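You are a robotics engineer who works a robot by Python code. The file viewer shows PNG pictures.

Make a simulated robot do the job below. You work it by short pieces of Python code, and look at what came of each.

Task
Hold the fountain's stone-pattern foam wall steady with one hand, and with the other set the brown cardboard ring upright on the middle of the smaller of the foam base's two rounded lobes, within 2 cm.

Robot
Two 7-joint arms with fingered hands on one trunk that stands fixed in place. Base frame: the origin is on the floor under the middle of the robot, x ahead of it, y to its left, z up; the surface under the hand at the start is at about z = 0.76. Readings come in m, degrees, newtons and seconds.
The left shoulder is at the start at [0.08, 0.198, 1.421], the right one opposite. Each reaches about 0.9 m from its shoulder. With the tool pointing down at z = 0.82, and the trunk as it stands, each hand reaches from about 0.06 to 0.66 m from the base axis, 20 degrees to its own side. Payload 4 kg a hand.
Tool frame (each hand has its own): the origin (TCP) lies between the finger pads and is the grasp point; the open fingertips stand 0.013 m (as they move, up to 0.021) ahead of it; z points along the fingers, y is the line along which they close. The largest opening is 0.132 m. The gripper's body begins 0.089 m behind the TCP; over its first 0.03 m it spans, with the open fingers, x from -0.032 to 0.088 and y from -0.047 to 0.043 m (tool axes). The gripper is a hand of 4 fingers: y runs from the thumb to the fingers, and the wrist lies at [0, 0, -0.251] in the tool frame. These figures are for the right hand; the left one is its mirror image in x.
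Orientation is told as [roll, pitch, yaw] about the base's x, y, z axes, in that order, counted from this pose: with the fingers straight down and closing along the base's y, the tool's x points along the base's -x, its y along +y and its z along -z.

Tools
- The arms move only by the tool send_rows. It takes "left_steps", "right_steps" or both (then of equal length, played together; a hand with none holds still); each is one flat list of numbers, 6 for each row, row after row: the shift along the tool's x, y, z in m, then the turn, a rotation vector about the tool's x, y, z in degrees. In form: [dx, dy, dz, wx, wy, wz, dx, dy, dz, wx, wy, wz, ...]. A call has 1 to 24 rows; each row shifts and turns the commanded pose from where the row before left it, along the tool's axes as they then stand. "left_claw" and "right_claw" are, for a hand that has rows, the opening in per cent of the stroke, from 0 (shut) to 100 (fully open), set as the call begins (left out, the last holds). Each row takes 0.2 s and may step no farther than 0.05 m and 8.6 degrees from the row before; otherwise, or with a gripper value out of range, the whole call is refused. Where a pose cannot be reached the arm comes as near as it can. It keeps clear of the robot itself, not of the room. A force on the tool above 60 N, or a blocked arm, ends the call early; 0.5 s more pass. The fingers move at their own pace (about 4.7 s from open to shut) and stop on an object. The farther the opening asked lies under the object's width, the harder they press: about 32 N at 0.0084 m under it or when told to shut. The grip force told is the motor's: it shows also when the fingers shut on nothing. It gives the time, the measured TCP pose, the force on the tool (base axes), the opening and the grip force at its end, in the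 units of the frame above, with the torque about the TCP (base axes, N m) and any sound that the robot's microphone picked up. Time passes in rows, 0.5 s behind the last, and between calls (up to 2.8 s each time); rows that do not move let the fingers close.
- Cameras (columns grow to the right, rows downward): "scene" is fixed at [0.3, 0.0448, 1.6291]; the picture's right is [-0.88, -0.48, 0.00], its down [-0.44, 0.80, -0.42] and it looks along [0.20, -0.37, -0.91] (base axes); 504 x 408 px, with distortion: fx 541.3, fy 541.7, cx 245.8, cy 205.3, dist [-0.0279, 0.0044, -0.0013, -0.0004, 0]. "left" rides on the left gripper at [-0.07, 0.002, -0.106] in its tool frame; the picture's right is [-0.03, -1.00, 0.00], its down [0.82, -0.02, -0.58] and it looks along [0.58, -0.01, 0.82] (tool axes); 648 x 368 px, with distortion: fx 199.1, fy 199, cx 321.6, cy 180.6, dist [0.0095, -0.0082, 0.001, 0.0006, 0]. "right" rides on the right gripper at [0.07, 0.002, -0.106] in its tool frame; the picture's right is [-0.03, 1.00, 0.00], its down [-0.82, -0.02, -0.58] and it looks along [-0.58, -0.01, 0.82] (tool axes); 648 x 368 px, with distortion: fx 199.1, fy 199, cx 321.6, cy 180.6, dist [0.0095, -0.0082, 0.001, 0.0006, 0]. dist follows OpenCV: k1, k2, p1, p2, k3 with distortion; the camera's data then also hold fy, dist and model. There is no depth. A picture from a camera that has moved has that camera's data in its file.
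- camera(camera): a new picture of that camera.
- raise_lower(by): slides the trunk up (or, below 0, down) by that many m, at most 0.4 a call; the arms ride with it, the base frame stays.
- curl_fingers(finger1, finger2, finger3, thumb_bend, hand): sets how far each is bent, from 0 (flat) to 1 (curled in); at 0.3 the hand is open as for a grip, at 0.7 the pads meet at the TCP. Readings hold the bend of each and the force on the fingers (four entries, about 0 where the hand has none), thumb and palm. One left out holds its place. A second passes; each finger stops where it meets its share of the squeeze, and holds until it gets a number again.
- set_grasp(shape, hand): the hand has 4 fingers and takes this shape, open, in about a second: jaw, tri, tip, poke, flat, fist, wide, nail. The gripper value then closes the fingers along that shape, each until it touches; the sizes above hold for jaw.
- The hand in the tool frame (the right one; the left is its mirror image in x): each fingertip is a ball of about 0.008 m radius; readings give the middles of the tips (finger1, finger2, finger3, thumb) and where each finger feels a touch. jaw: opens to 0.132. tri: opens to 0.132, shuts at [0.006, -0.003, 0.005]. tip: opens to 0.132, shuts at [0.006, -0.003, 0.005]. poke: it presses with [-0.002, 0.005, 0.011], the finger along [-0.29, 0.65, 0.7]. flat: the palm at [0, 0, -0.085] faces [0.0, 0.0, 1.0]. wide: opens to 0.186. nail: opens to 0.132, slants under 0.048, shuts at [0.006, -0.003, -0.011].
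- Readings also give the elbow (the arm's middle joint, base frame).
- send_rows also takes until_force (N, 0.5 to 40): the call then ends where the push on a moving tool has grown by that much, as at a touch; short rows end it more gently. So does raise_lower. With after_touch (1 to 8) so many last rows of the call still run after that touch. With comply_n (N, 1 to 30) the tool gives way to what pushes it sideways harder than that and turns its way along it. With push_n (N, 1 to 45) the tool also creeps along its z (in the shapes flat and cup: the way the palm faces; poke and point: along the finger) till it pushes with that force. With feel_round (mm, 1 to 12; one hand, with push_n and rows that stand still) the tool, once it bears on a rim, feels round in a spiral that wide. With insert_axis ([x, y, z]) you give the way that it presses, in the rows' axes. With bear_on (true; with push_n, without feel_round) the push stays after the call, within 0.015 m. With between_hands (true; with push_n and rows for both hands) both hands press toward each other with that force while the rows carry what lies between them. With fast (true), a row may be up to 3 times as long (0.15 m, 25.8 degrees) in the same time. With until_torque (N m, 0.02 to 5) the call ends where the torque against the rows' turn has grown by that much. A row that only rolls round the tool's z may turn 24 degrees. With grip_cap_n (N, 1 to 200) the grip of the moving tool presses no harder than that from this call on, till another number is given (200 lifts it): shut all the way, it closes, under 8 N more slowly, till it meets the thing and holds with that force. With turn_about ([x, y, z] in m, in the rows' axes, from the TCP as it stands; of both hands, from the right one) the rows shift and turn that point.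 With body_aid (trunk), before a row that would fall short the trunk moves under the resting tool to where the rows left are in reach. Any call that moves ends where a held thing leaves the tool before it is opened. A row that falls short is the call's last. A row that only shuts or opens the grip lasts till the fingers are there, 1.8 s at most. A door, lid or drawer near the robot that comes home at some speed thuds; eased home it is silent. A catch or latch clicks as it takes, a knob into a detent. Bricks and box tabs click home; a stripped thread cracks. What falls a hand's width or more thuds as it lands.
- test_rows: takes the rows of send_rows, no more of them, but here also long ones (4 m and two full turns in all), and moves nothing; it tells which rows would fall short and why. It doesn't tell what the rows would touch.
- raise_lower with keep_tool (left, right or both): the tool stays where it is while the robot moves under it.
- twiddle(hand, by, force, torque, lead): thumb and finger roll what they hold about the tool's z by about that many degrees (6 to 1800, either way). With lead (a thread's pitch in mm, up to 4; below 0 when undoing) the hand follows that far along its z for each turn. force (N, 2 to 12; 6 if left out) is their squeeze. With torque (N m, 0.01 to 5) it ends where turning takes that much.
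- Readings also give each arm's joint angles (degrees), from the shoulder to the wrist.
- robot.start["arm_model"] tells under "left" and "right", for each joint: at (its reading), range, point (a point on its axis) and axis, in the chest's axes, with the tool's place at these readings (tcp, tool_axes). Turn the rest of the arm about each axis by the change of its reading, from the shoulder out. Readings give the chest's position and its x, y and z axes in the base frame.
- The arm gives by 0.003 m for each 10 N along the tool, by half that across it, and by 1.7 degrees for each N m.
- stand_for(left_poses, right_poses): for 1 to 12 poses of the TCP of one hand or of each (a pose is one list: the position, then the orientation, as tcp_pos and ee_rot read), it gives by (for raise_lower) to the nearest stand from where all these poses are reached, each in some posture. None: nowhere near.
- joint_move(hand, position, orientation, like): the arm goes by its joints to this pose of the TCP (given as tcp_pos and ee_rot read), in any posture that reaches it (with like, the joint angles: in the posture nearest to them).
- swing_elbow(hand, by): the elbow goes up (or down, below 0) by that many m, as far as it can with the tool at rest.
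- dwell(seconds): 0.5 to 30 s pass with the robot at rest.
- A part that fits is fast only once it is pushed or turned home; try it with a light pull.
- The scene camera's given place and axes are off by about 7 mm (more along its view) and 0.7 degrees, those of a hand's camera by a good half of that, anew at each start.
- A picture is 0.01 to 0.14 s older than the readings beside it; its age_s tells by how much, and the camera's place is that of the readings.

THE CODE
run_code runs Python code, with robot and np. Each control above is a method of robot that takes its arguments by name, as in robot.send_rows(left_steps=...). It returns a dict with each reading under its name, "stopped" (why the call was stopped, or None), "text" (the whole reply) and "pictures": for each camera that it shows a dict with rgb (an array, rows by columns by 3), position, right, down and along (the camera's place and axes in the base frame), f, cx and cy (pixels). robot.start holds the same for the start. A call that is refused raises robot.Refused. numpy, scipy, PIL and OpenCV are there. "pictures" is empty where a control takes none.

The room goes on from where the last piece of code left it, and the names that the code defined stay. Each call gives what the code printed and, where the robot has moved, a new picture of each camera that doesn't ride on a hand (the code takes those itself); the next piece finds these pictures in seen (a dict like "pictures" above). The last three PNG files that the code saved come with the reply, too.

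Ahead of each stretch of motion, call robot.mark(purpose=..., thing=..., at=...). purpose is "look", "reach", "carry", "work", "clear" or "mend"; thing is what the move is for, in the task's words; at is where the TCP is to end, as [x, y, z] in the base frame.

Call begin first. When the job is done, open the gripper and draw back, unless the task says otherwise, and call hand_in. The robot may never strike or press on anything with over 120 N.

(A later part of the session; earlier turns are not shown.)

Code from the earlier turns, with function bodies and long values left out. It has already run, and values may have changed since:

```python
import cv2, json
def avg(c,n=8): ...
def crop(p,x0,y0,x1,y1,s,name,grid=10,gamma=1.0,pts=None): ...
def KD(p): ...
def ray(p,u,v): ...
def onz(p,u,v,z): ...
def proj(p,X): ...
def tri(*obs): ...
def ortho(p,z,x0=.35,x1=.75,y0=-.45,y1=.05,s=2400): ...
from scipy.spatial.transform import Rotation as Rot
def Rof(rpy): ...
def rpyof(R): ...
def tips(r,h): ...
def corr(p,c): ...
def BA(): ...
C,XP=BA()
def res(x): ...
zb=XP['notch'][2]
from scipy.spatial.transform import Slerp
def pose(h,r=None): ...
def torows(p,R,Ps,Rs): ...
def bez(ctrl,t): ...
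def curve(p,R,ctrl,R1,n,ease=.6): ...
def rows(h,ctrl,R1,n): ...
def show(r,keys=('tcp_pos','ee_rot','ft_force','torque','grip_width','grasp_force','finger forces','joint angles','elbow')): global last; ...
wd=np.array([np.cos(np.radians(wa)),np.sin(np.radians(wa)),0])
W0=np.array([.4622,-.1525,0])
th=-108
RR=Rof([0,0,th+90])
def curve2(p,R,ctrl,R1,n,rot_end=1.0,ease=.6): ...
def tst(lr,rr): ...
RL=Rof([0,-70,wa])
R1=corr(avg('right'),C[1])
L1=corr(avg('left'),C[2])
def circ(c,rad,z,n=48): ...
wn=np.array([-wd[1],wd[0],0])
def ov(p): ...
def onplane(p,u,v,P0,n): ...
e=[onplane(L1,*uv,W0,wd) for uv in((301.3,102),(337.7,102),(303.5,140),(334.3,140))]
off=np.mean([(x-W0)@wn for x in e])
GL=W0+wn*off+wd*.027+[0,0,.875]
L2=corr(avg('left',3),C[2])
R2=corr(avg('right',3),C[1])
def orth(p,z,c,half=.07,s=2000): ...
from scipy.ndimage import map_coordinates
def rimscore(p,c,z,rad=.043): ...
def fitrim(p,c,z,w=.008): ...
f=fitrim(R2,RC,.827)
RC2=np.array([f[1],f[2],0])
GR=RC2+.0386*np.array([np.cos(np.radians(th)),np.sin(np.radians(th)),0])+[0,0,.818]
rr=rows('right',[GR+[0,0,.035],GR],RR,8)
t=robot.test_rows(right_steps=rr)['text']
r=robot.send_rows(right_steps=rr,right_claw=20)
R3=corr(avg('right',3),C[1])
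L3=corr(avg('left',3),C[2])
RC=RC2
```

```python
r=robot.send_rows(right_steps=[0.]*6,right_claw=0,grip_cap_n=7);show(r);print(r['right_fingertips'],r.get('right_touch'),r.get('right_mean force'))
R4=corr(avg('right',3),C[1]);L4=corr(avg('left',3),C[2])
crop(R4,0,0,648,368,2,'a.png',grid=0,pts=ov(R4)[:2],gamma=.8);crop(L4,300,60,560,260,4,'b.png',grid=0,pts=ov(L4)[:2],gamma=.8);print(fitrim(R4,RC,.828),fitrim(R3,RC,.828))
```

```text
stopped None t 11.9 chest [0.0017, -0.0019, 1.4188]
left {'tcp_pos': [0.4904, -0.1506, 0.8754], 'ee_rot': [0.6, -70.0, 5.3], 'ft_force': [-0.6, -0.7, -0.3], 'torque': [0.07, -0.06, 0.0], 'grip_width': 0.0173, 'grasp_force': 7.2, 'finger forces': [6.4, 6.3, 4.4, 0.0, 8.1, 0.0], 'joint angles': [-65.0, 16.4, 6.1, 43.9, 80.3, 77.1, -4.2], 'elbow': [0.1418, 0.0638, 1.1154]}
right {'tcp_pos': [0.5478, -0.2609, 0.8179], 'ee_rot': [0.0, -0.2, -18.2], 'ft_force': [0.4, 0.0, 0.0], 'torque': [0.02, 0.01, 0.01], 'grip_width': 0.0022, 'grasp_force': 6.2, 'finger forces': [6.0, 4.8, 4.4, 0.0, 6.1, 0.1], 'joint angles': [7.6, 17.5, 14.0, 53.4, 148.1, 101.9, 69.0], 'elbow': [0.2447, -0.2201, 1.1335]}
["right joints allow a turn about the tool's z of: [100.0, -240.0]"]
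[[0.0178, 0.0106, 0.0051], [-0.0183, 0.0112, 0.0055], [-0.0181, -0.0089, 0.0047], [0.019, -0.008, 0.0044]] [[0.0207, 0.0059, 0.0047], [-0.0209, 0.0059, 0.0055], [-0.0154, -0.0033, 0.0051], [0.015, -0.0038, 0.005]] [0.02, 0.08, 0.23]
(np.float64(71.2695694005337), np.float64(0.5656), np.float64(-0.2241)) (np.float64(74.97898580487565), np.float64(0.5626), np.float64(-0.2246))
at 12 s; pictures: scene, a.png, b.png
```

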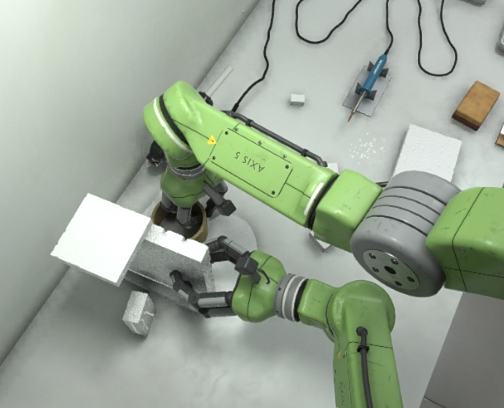

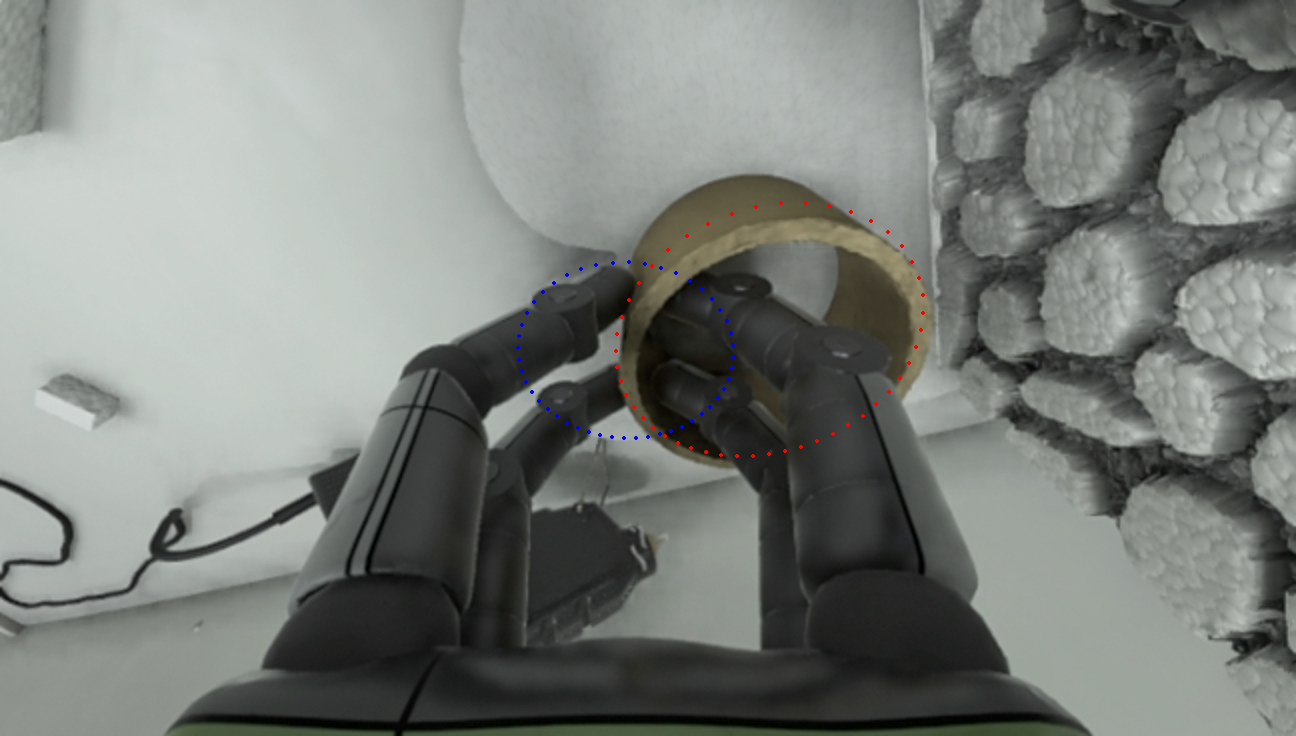

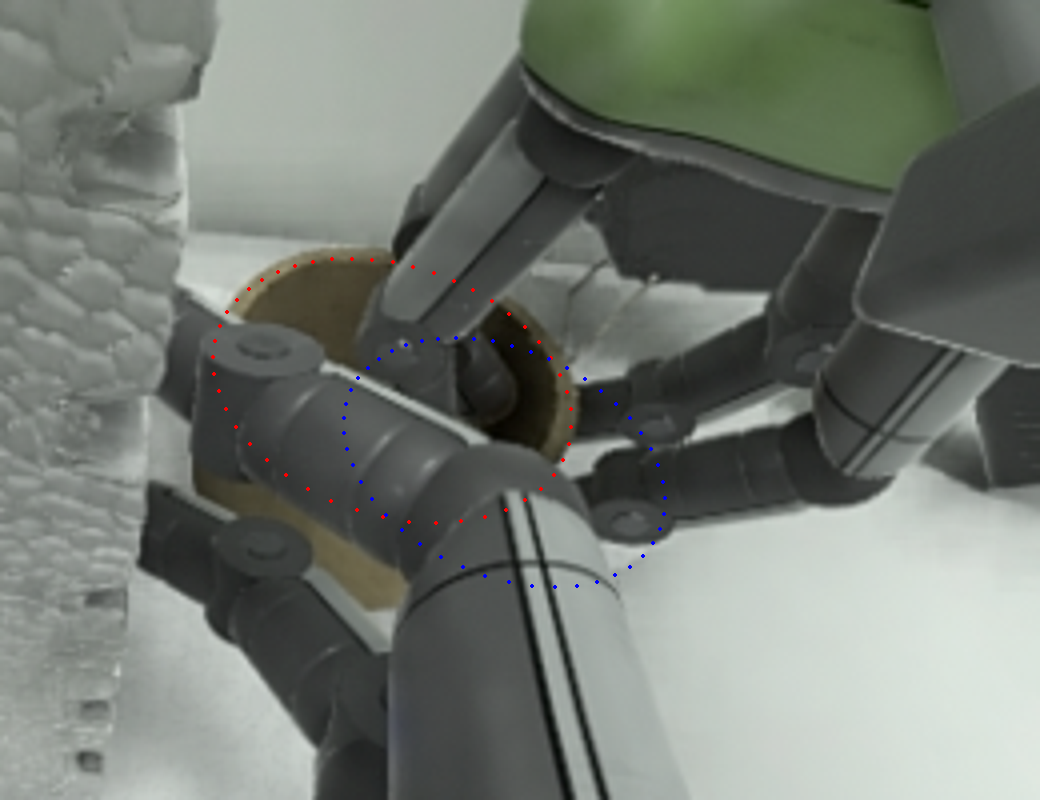

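```python
p,R=pose('right');ring_t=R.T@(np.array([.5652,-.2241,.8275])-p);print(ring_t)
LOBE=np.array([.5835,-.279,0]);RT=Rof([0,0,-33])
TR=LOBE-RT@ring_t;TR[2]=p[2];Z0=p[2]
rr=rows('right',[p+[0,0,.026],TR+[0,0,.028],TR+[0,0,.006]],RT,12)
t=robot.test_rows(right_steps=rr)['text'];print(t);assert t.startswith('every')
robot.mark(purpose='carry',thing='the brown cardboard ring',at=[float(x) for x in TR])
r=robot.send_rows(right_steps=rr);show(r)
p,R=pose('right');RC=p+R@ring_t;print(TR,RC)
R5=corr(avg('right',3),C[1]);L5=corr(avg('left',3),C[2]);S5=corr(avg('scene',3),C[0])
def ov2(q): return [((255,0,0),proj(q,circ(RC,.0447,RC[2]))),((0,255,0),proj(q,circ(RC,.0447,RC[2]-.053))),((0,0,255),proj(q,circ(LOBE,.05,zb)))]
crop(R5,0,0,648,368,2,'a.png',grid=0,pts=ov2(R5),gamma=.8);crop(L5,300,60,560,260,4,'b.png',grid=0,pts=ov2(L5),gamma=.8);crop(S5,110,130,290,290,5,'c.png',grid=0,pts=ov2(S5));print(fitrim(R5,RC,RC[2]))
```

```text
[-0.0051  0.0404 -0.0096]
every row is in reach
right fingertips at the last pose, as now bent (base frame): [[0.55, -0.291, 0.819], [0.58, -0.311, 0.819], [0.569, -0.328, 0.819], [0.539, -0.307, 0.819]]
stopped None t 14.7 chest [0.0019, -0.0022, 1.4188]
left {'tcp_pos': [0.4905, -0.1507, 0.8754], 'ee_rot': [0.6, -69.9, 5.3], 'ft_force': [-0.6, -0.2, 0.7], 'torque': [0.05, 0.01, 0.0], 'grip_width': 0.0181, 'grasp_force': 6.6, 'finger forces': [7.9, 6.2, 4.6, 0.1, 9.5, 0.0], 'joint angles': [-65.0, 16.3, 6.1, 44.0, 80.3, 77.0, -4.3], 'elbow': [0.1413, 0.0652, 1.1171]}
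right {'tcp_pos': [0.5591, -0.3118, 0.8228], 'ee_rot': [0.0, 0.1, -32.9], 'ft_force': [0.8, -0.3, -0.8], 'torque': [-0.02, -0.02, -0.03], 'grip_width': 0.0034, 'grasp_force': 6.0, 'finger forces': [6.6, 4.7, 3.9, 0.0, 6.6, 0.1], 'joint angles': [13.3, 23.0, 11.4, 49.2, 149.0, 100.5, 78.6], 'elbow': [0.2614, -0.2396, 1.1444]}
["right joints allow a turn about the tool's z of: [90.0, -250.0]"]
[ 0.5572 -0.3101  0.8179] [ 0.5853 -0.2806  0.8324]
(np.float64(81.45736387147554), np.float64(0.5843), np.float64(-0.2786))
at 15 s; pictures: scene, a.png, b.png, c.png
```

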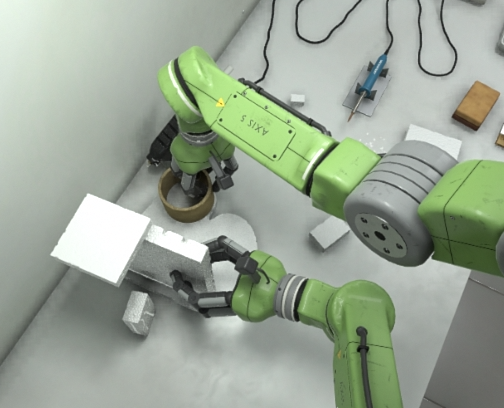

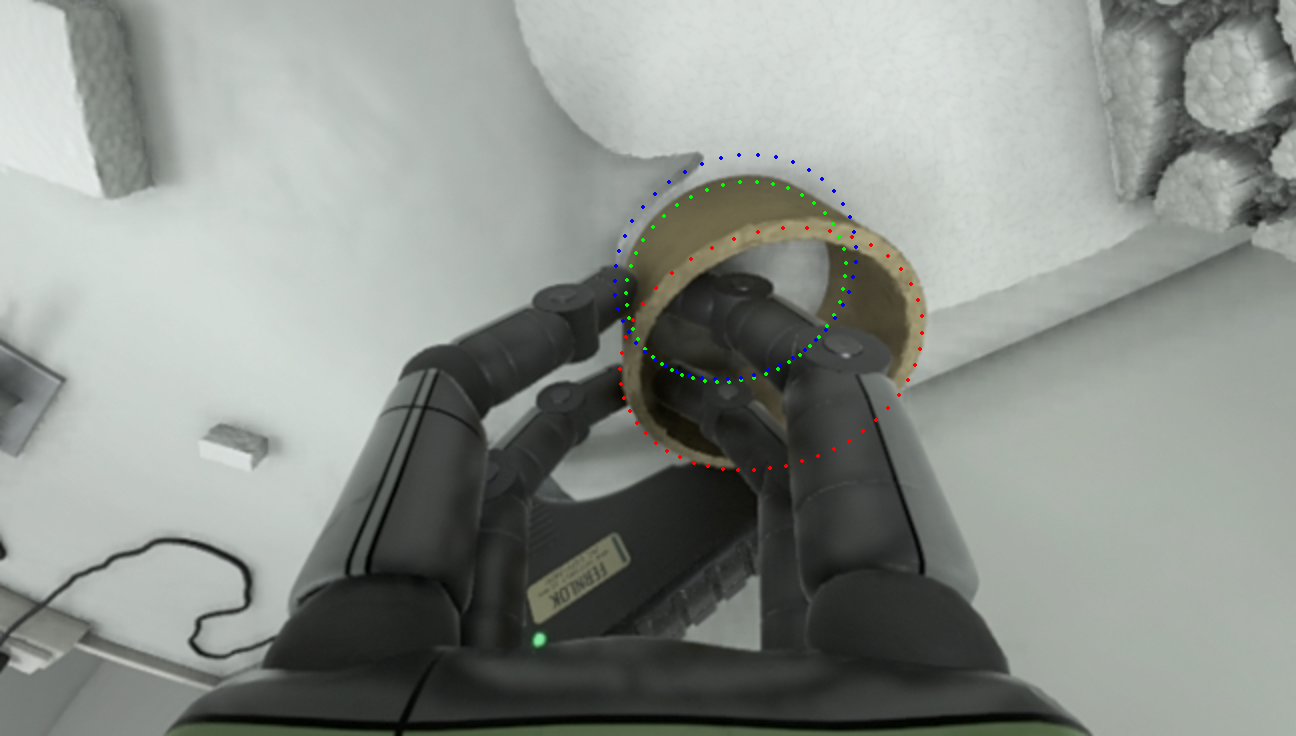

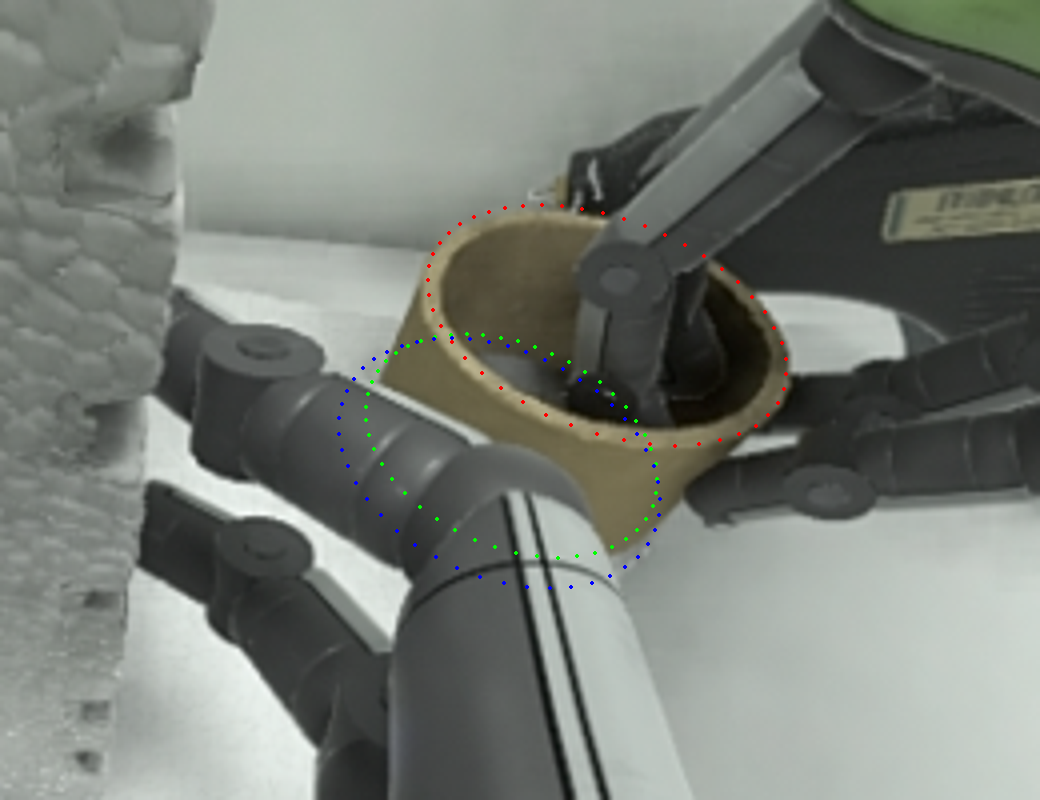

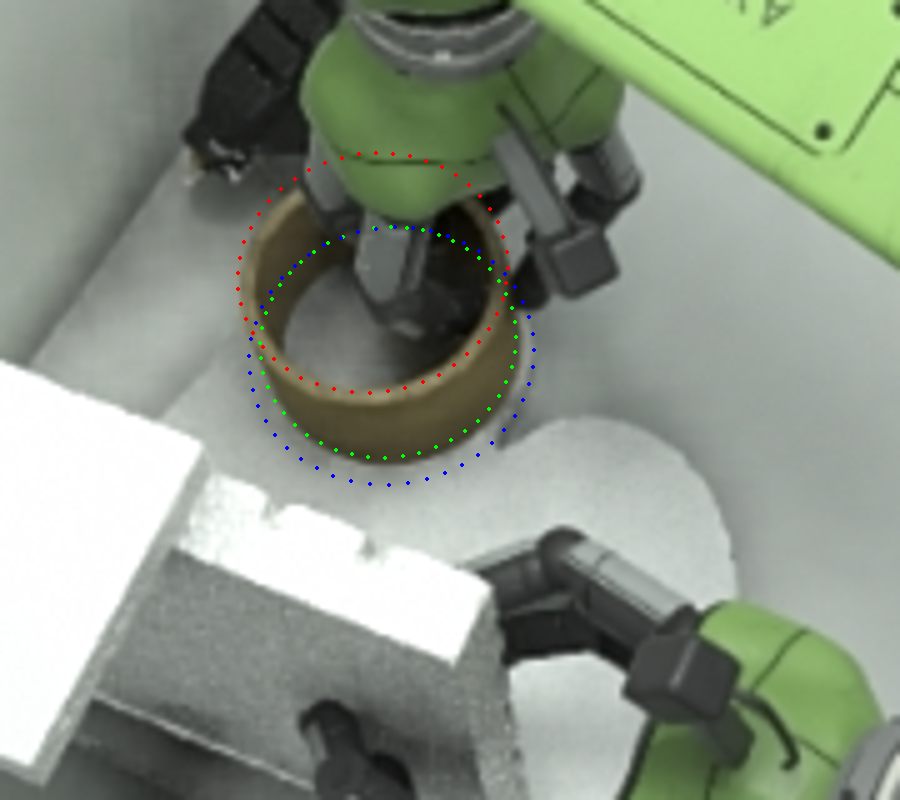

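```python
r=robot.send_rows(right_steps=[0,0,.0015,0,0,0]*2+[0,0,.001,0,0,0]*4,until_force=2);show(r);print(r.get('right_mean force'),r.get('right_touch'))
p,R=pose('right');RC=p+R@ring_t;print(RC)
R6=corr(avg('right',3),C[1]);L6=corr(avg('left',3),C[2])
crop(R6,0,0,648,368,2,'a.png',grid=0,pts=ov2(R6),gamma=.8);crop(L6,300,60,560,260,4,'b.png',grid=0,pts=ov2(L6),gamma=.8);print(fitrim(R6,RC,.8275))
```

```text
stopped stopped in row 6 (right hand): the force on the tool changed by as much as was asked; the commanded pose now lies on the row's line, as far along as the tool got t 16.7 chest [0.0017, -0.002, 1.4188]
left {'tcp_pos': [0.4904, -0.1506, 0.8754], 'ee_rot': [0.6, -69.9, 5.1], 'ft_force': [-0.5, -0.8, 0.3], 'torque': [0.06, 0.04, 0.0], 'grip_width': 0.0181, 'grasp_force': 7.0, 'finger forces': [7.5, 6.3, 4.6, 0.0, 9.6, 0.0], 'joint angles': [-65.0, 16.3, 6.1, 44.0, 80.3, 77.0, -4.3], 'elbow': [0.1399, 0.0667, 1.1156]}
right {'tcp_pos': [0.5602, -0.3114, 0.817], 'ee_rot': [0.2, 0.0, -33.0], 'ft_force': [0.3, 0.9, 0.4], 'torque': [-0.01, -0.01, 0.02], 'grip_width': 0.0036, 'grasp_force': 5.2, 'finger forces': [6.0, 4.1, 3.0, 0.0, 6.3, 0.0], 'joint angles': [13.3, 23.9, 10.4, 48.2, 149.9, 98.8, 79.4], 'elbow': [0.267, -0.2423, 1.1471]}
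["right joints allow a turn about the tool's z of: [90.0, -250.0]", "stopped in row 6 (right hand): the force on the tool changed by as much as was asked; the commanded pose now lies on the row's line, as far along as the tool got"]
None [[0.0211, 0.0075, 0.0046], [-0.0208, 0.0056, 0.0043], [-0.0161, -0.0027, 0.005], [0.0155, -0.003, 0.0051]]
[ 0.5864 -0.2803  0.8267]
(np.float64(84.45695088037641), np.float64(0.5859), np.float64(-0.2793))
at 17 s; pictures: scene, a.png, b.png
```

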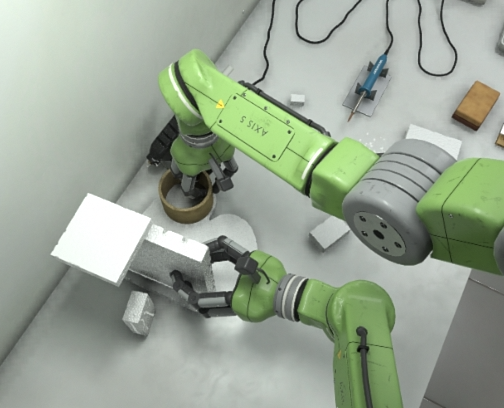

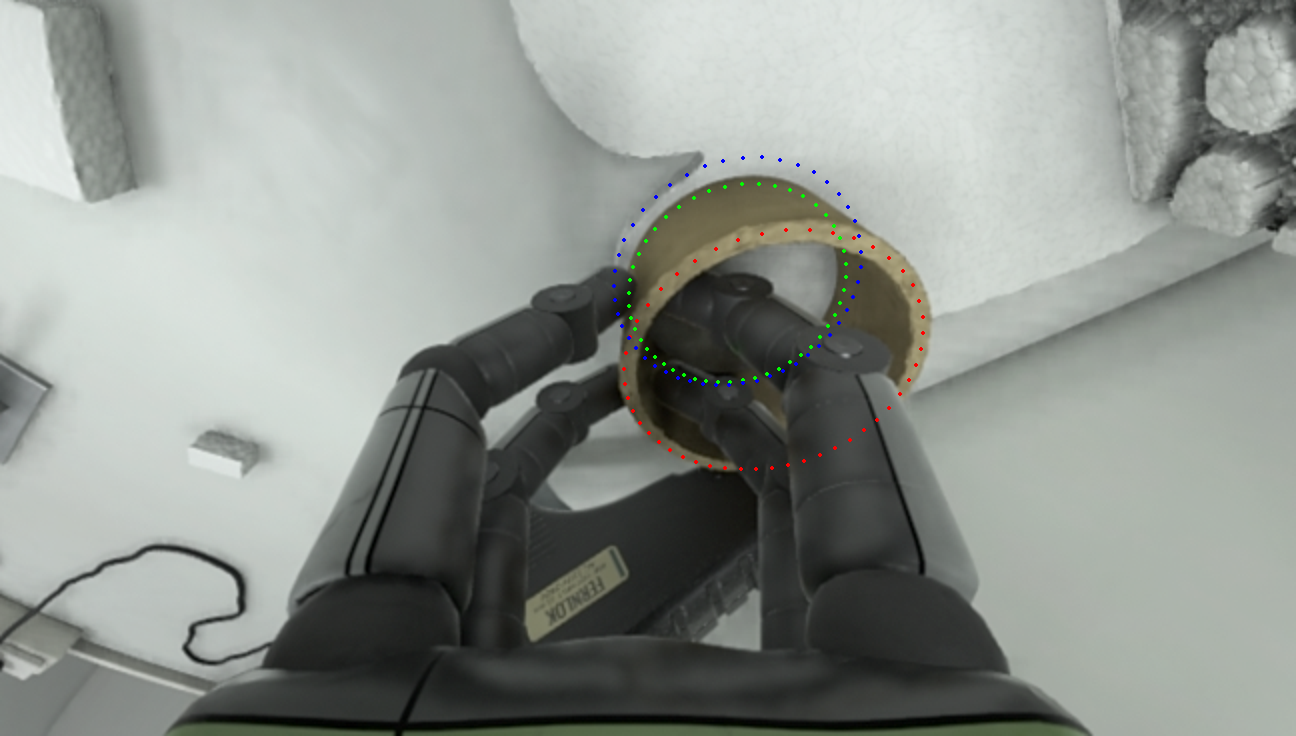

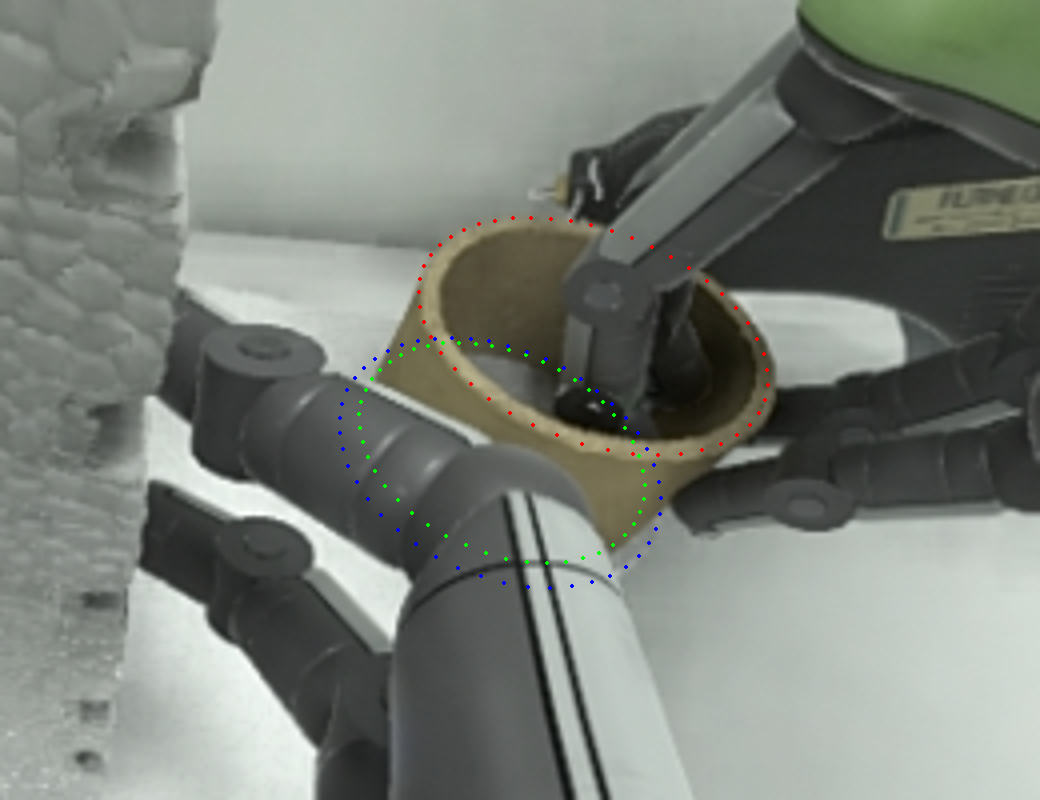

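```python
p,R=pose('right');ER=np.array([.45,-.36,.95])
up=p+[0,0,.012]
Ps,Rs=curve(up,R,[p+[0,0,.09],p+[-.03,-.015,.125],ER],R,12,ease=.4)
rr=torows(p,R,[p+[0,0,.004],up]+Ps,[R,R]+Rs)
t=robot.test_rows(right_steps=rr)['text'];print(t);assert t.startswith('every')
robot.mark(purpose='clear',thing='the brown cardboard ring',at=[float(x) for x in ER])
r=robot.send_rows(right_steps=[0.]*6,right_claw=18);show(r)
assert r['right_grip_width']>.018 and max(r['right_finger forces'])<.6
r=robot.send_rows(right_steps=rr);show(r)
R7=corr(avg('right',4),C[1]);S7=corr(avg('scene',6),C[0])
f=fitrim(R7,RC,.8275);print(f,fitrim(S7,RC,.8275))
crop(R7,0,0,648,368,2,'a.png',grid=0,gamma=.9);crop(S7,110,130,290,290,6,'c.png',grid=0,pts=ov2(S7)[2:])
```

```text
every row is in reach
right fingertips at the last pose, as now bent (base frame): [[0.44, -0.339, 0.946], [0.47, -0.359, 0.946], [0.459, -0.376, 0.946], [0.429, -0.355, 0.946]]
stopped None t 18.2 chest [0.0018, -0.0022, 1.4188]
left {'tcp_pos': [0.4904, -0.1506, 0.8753], 'ee_rot': [0.6, -69.9, 5.1], 'ft_force': [-0.8, -0.1, 0.0], 'torque': [0.08, -0.01, 0.0], 'grip_width': 0.0182, 'grasp_force': 6.5, 'finger forces': [7.5, 7.2, 4.8, 0.1, 9.8, 0.0], 'joint angles': [-65.0, 16.3, 6.1, 44.0, 80.3, 77.0, -4.3], 'elbow': [0.143, 0.0675, 1.1126]}
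right {'tcp_pos': [0.5593, -0.3106, 0.8178], 'ee_rot': [0.2, 0.1, -33.0], 'ft_force': [0.2, -0.4, 0.3], 'torque': [0.0, 0.02, -0.03], 'grip_width': 0.0221, 'grasp_force': 0.1, 'finger forces': [0.0, 0.1, 0.1, 0.1, 0.0, 0.0], 'joint angles': [13.2, 23.9, 10.4, 48.2, 149.8, 98.8, 79.5], 'elbow': [0.267, -0.2399, 1.1461]}
["right joints allow a turn about the tool's z of: [90.0, -250.0]"]
stopped None t 21.5 chest [0.001, -0.0015, 1.4191]
left {'tcp_pos': [0.4902, -0.1505, 0.8755], 'ee_rot': [0.6, -70.0, 5.1], 'ft_force': [0.3, 0.4, 0.3], 'torque': [0.06, -0.04, 0.04], 'grip_width': 0.0185, 'grasp_force': 6.7, 'finger forces': [7.6, 7.2, 5.0, 0.1, 9.7, 0.0], 'joint angles': [-65.0, 16.4, 6.1, 43.9, 80.3, 76.9, -4.2], 'elbow': [0.1376, 0.0668, 1.1167]}
right {'tcp_pos': [0.4477, -0.3569, 0.9507], 'ee_rot': [0.3, 0.0, -33.0], 'ft_force': [-0.2, 0.3, 0.0], 'torque': [0.0, 0.01, -0.01], 'grip_width': 0.0221, 'grasp_force': 0.2, 'finger forces': [0.1, 0.0, 0.0, 0.1, 0.0, 0.0], 'joint angles': [23.6, -8.7, 43.0, 75.4, 125.6, 140.9, 44.8], 'elbow': [0.1695, -0.239, 1.1322]}
["right joints allow a turn about the tool's z of: [140.0, -230.0]"]
(np.float64(74.75693134233826), np.float64(0.5854), np.float64(-0.2753)) (np.float64(159.49597834435792), np.float64(0.5839), np.float64(-0.2783))
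at 21 s; pictures: scene, a.png, c.png
```

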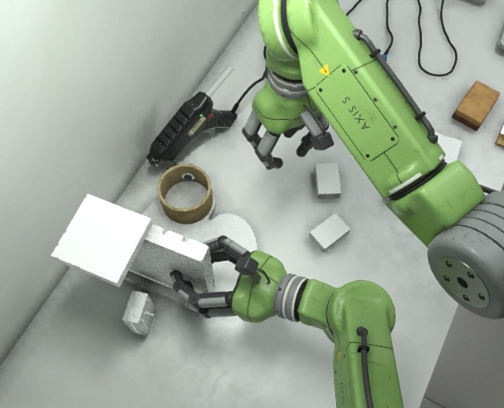

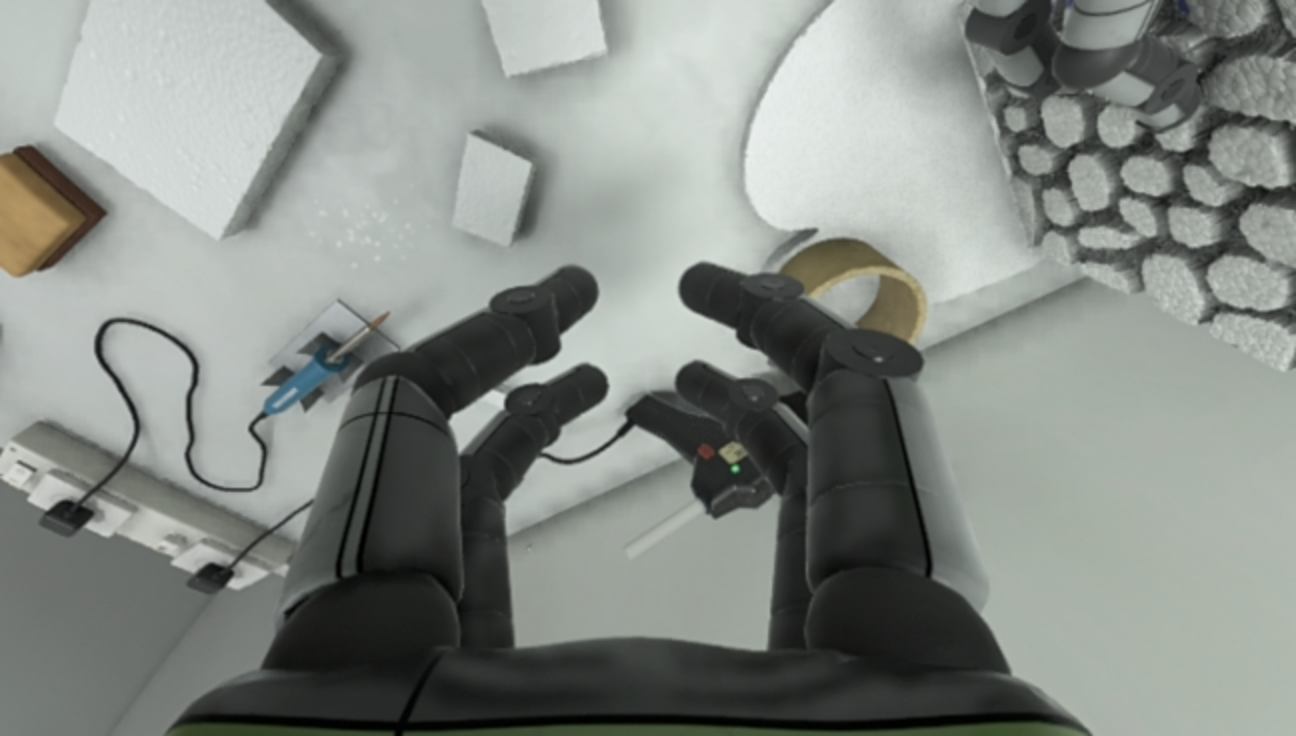

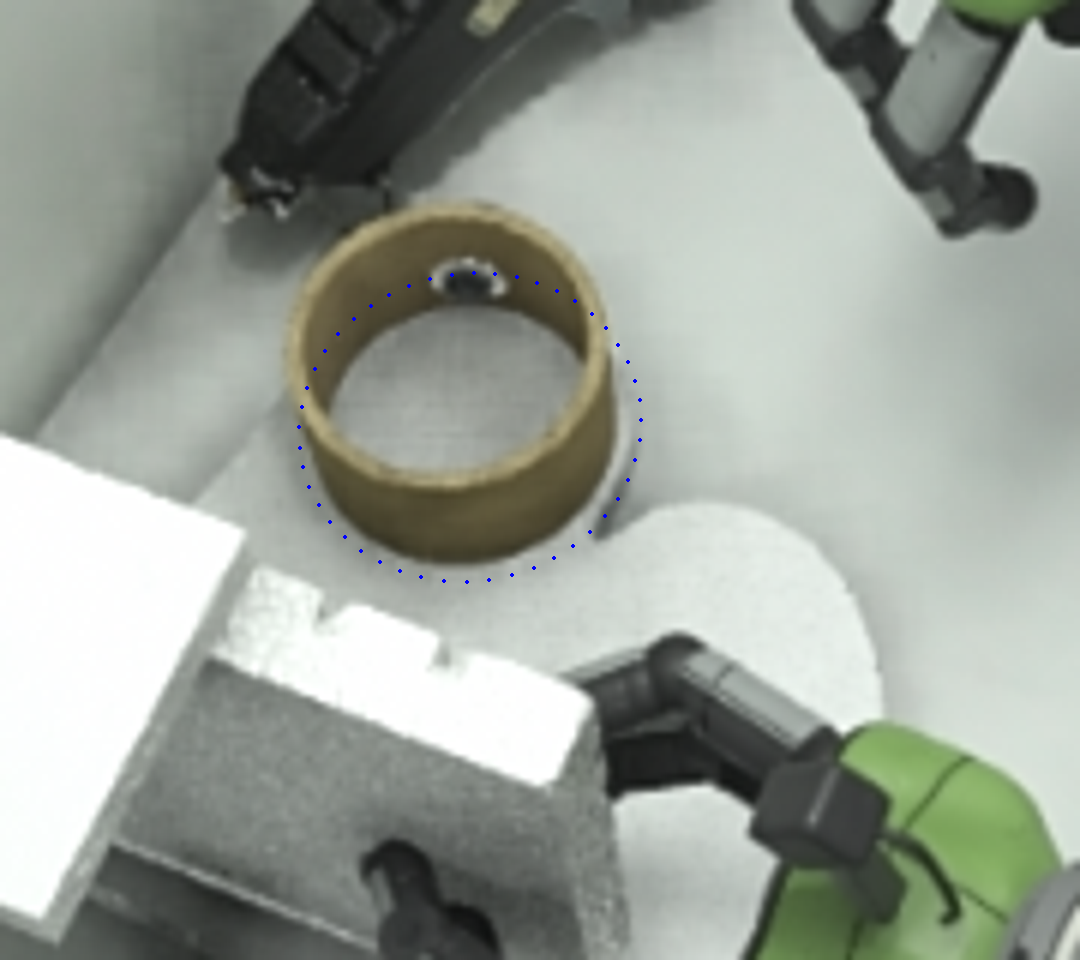

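```python
p,R=pose('left');EL=np.array([.355,-.09,.90])
Ps,Rs=curve(p,R,[p-wd*.08,p-wd*.115+[0,0,.005],EL],Rof([0,-62,-10]),14,ease=.5)
sl=Slerp([0,1],Rot.from_matrix([R,Rof([0,-62,-10])]));Rs=[sl(np.clip((i-3)/10,0,1)).as_matrix() for i in range(14)]
lr=torows(p,R,Ps,Rs)
t=robot.test_rows(left_steps=lr)['text'];print(t);assert t.startswith('every')
robot.mark(purpose='clear',thing="the fountain's stone-pattern foam wall",at=[float(x) for x in EL])
r=robot.send_rows(left_steps=[0.]*6,left_claw=38);show(r)
assert r['left_grip_width']>.04 and max(r['left_finger forces'])<.6
r=robot.send_rows(left_steps=lr,left_claw=70,right_steps=[0.]*len(lr),right_claw=70);show(r)
S8=corr(avg('scene',6),C[0]);L8=corr(avg('left',3),C[2]);R8=corr(avg('right',3),C[1])
f=fitrim(S8,RC,.8265);print('ring',f,'vs lobe (start)',np.hypot(f[1]-.5841,f[2]+.2804))
crop(S8,40,80,280,345,5,'a.png',grid=10,gamma=1.5);crop(L8,0,0,648,368,2,'b.png',grid=0);crop(R8,0,0,648,368,2,'c.png',grid=0)
```

```text
every row is in reach
left fingertips at the last pose, as now bent (base frame): [[0.37, -0.073, 0.912], [0.354, -0.07, 0.88], [0.348, -0.105, 0.88], [0.365, -0.107, 0.912]]
stopped None t 22.8 chest [0.0014, -0.0015, 1.4191]
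left {'tcp_pos': [0.4903, -0.1506, 0.8754], 'ee_rot': [0.4, -70.0, 5.5], 'ft_force': [0.5, 0.2, 0.0], 'torque': [0.03, 0.02, 0.02], 'grip_width': 0.0499, 'grasp_force': 0.1, 'finger forces': [0.0, 0.0, 0.0, 0.0, 0.0, 0.0], 'joint angles': [-65.0, 16.3, 6.1, 44.0, 80.4, 76.9, -4.1], 'elbow': [0.1376, 0.0668, 1.1167]}
right {'tcp_pos': [0.4464, -0.3592, 0.9496], 'ee_rot': [0.2, 0.1, -33.0], 'ft_force': [0.0, 0.0, 0.2], 'torque': [0.01, -0.04, 0.0], 'grip_width': 0.0221, 'grasp_force': 0.1, 'finger forces': [0.0, 0.0, 0.0, 0.1, 0.0, 0.0], 'joint angles': [23.6, -8.7, 43.1, 75.2, 125.4, 141.1, 44.6], 'elbow': [0.1695, -0.239, 1.1322]}
["left joints allow a turn about the tool's z of: [180.0, -170.0]"]
stopped None t 26.0 chest [0.0024, -0.0002, 1.4188]
left {'tcp_pos': [0.3549, -0.09, 0.8994], 'ee_rot': [-0.3, -61.9, -9.7], 'ft_force': [0.1, -0.1, 0.0], 'torque': [0.0, 0.02, -0.01], 'grip_width': 0.0913, 'grasp_force': 0.2, 'finger forces': [0.0, 0.1, 0.1, 0.0, 0.0, 0.0], 'joint angles': [-77.5, -24.7, 22.4, 84.1, 94.8, 78.6, -25.3], 'elbow': [0.0687, 0.2383, 1.0991]}
right {'tcp_pos': [0.4482, -0.3584, 0.9512], 'ee_rot': [0.1, 0.1, -33.0], 'ft_force': [-0.2, 0.2, -0.3], 'torque': [0.02, 0.0, 0.04], 'grip_width': 0.0918, 'grasp_force': 0.0, 'finger forces': [0.0, 0.0, 0.0, 0.1, 0.0, 0.1], 'joint angles': [23.7, -8.5, 42.9, 75.0, 125.5, 141.0, 44.7], 'elbow': [0.1739, -0.2389, 1.1359]}
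["left joints allow a turn about the tool's z of: [150.0, -200.0]", "right joints allow a turn about the tool's z of: [140.0, -230.0]"]
ring (np.float64(160.65889890662973), np.float64(0.5849), np.float64(-0.2783)) vs lobe (start) 0.0022472205054244227
at 26 s; pictures: scene, a.png, b.png, c.png
```

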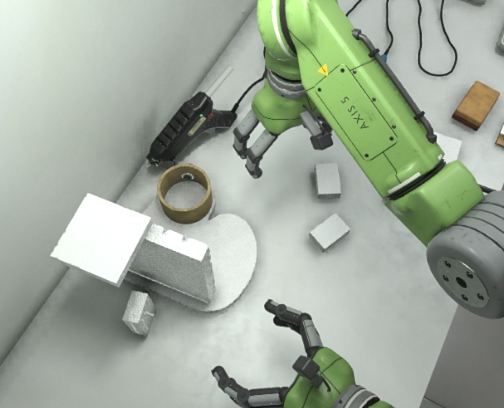

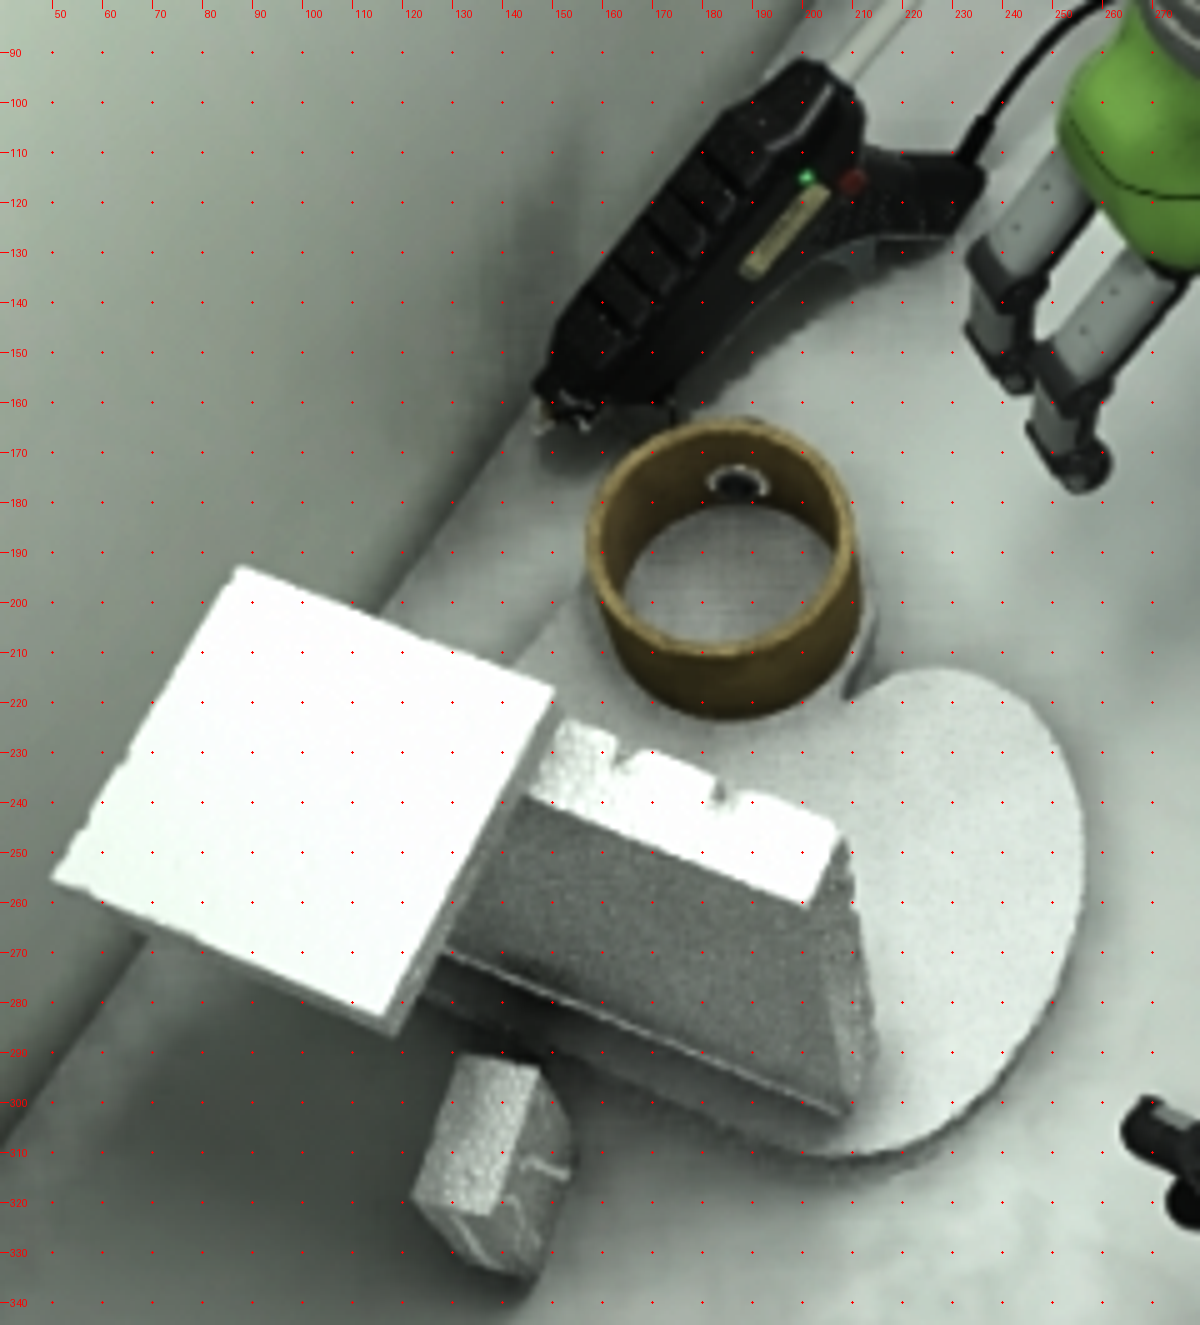

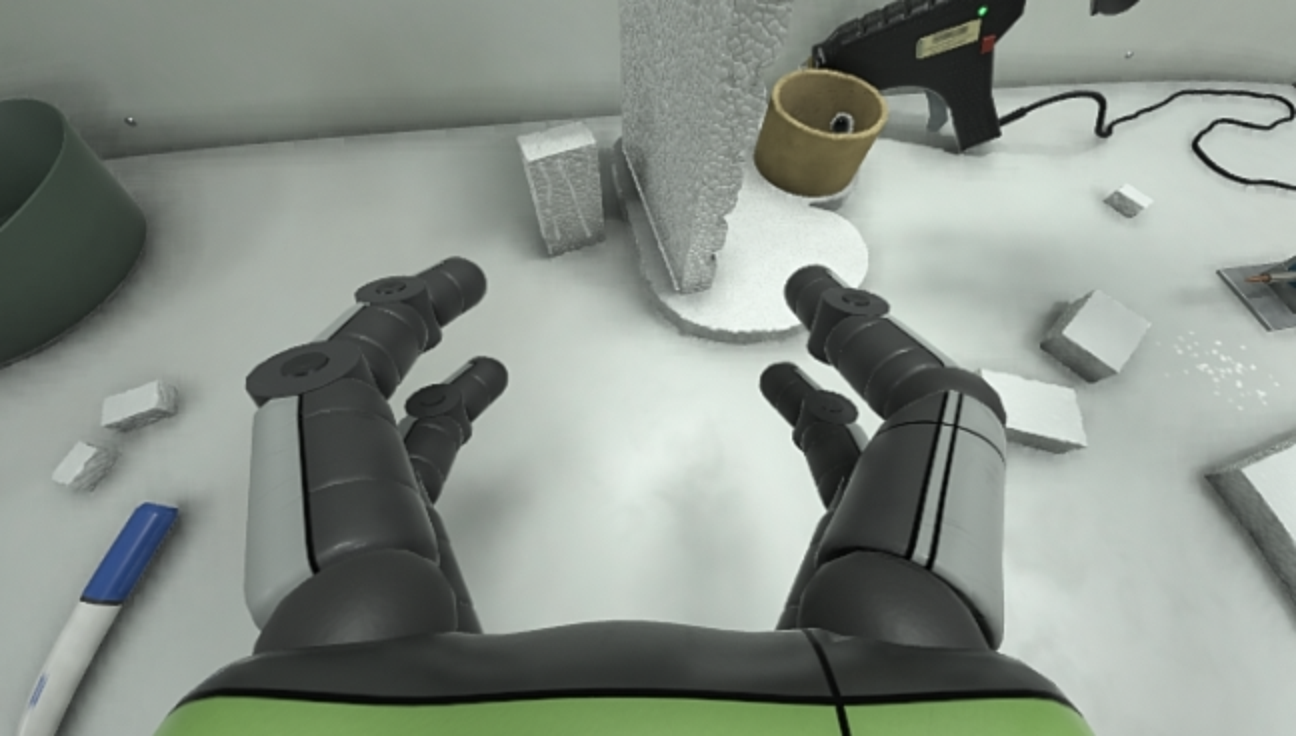

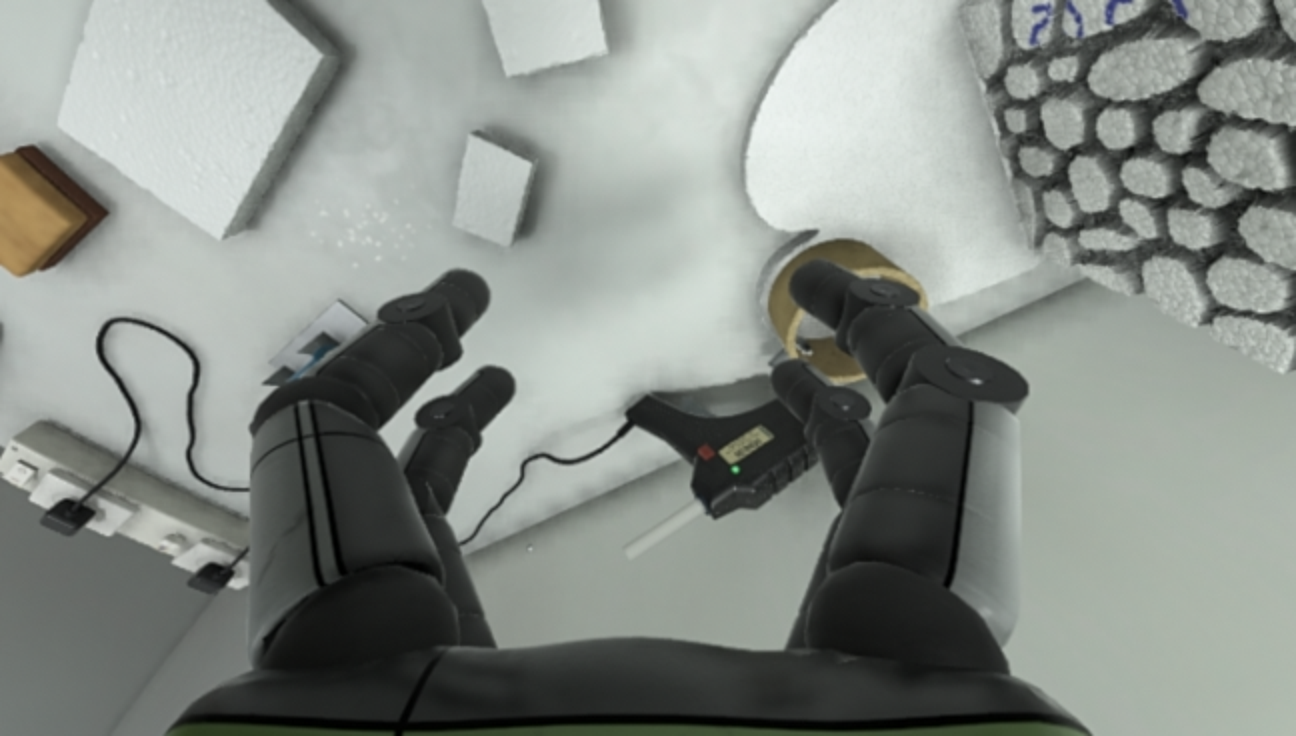

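Request:
hand_in()

```text
Handed in.
```

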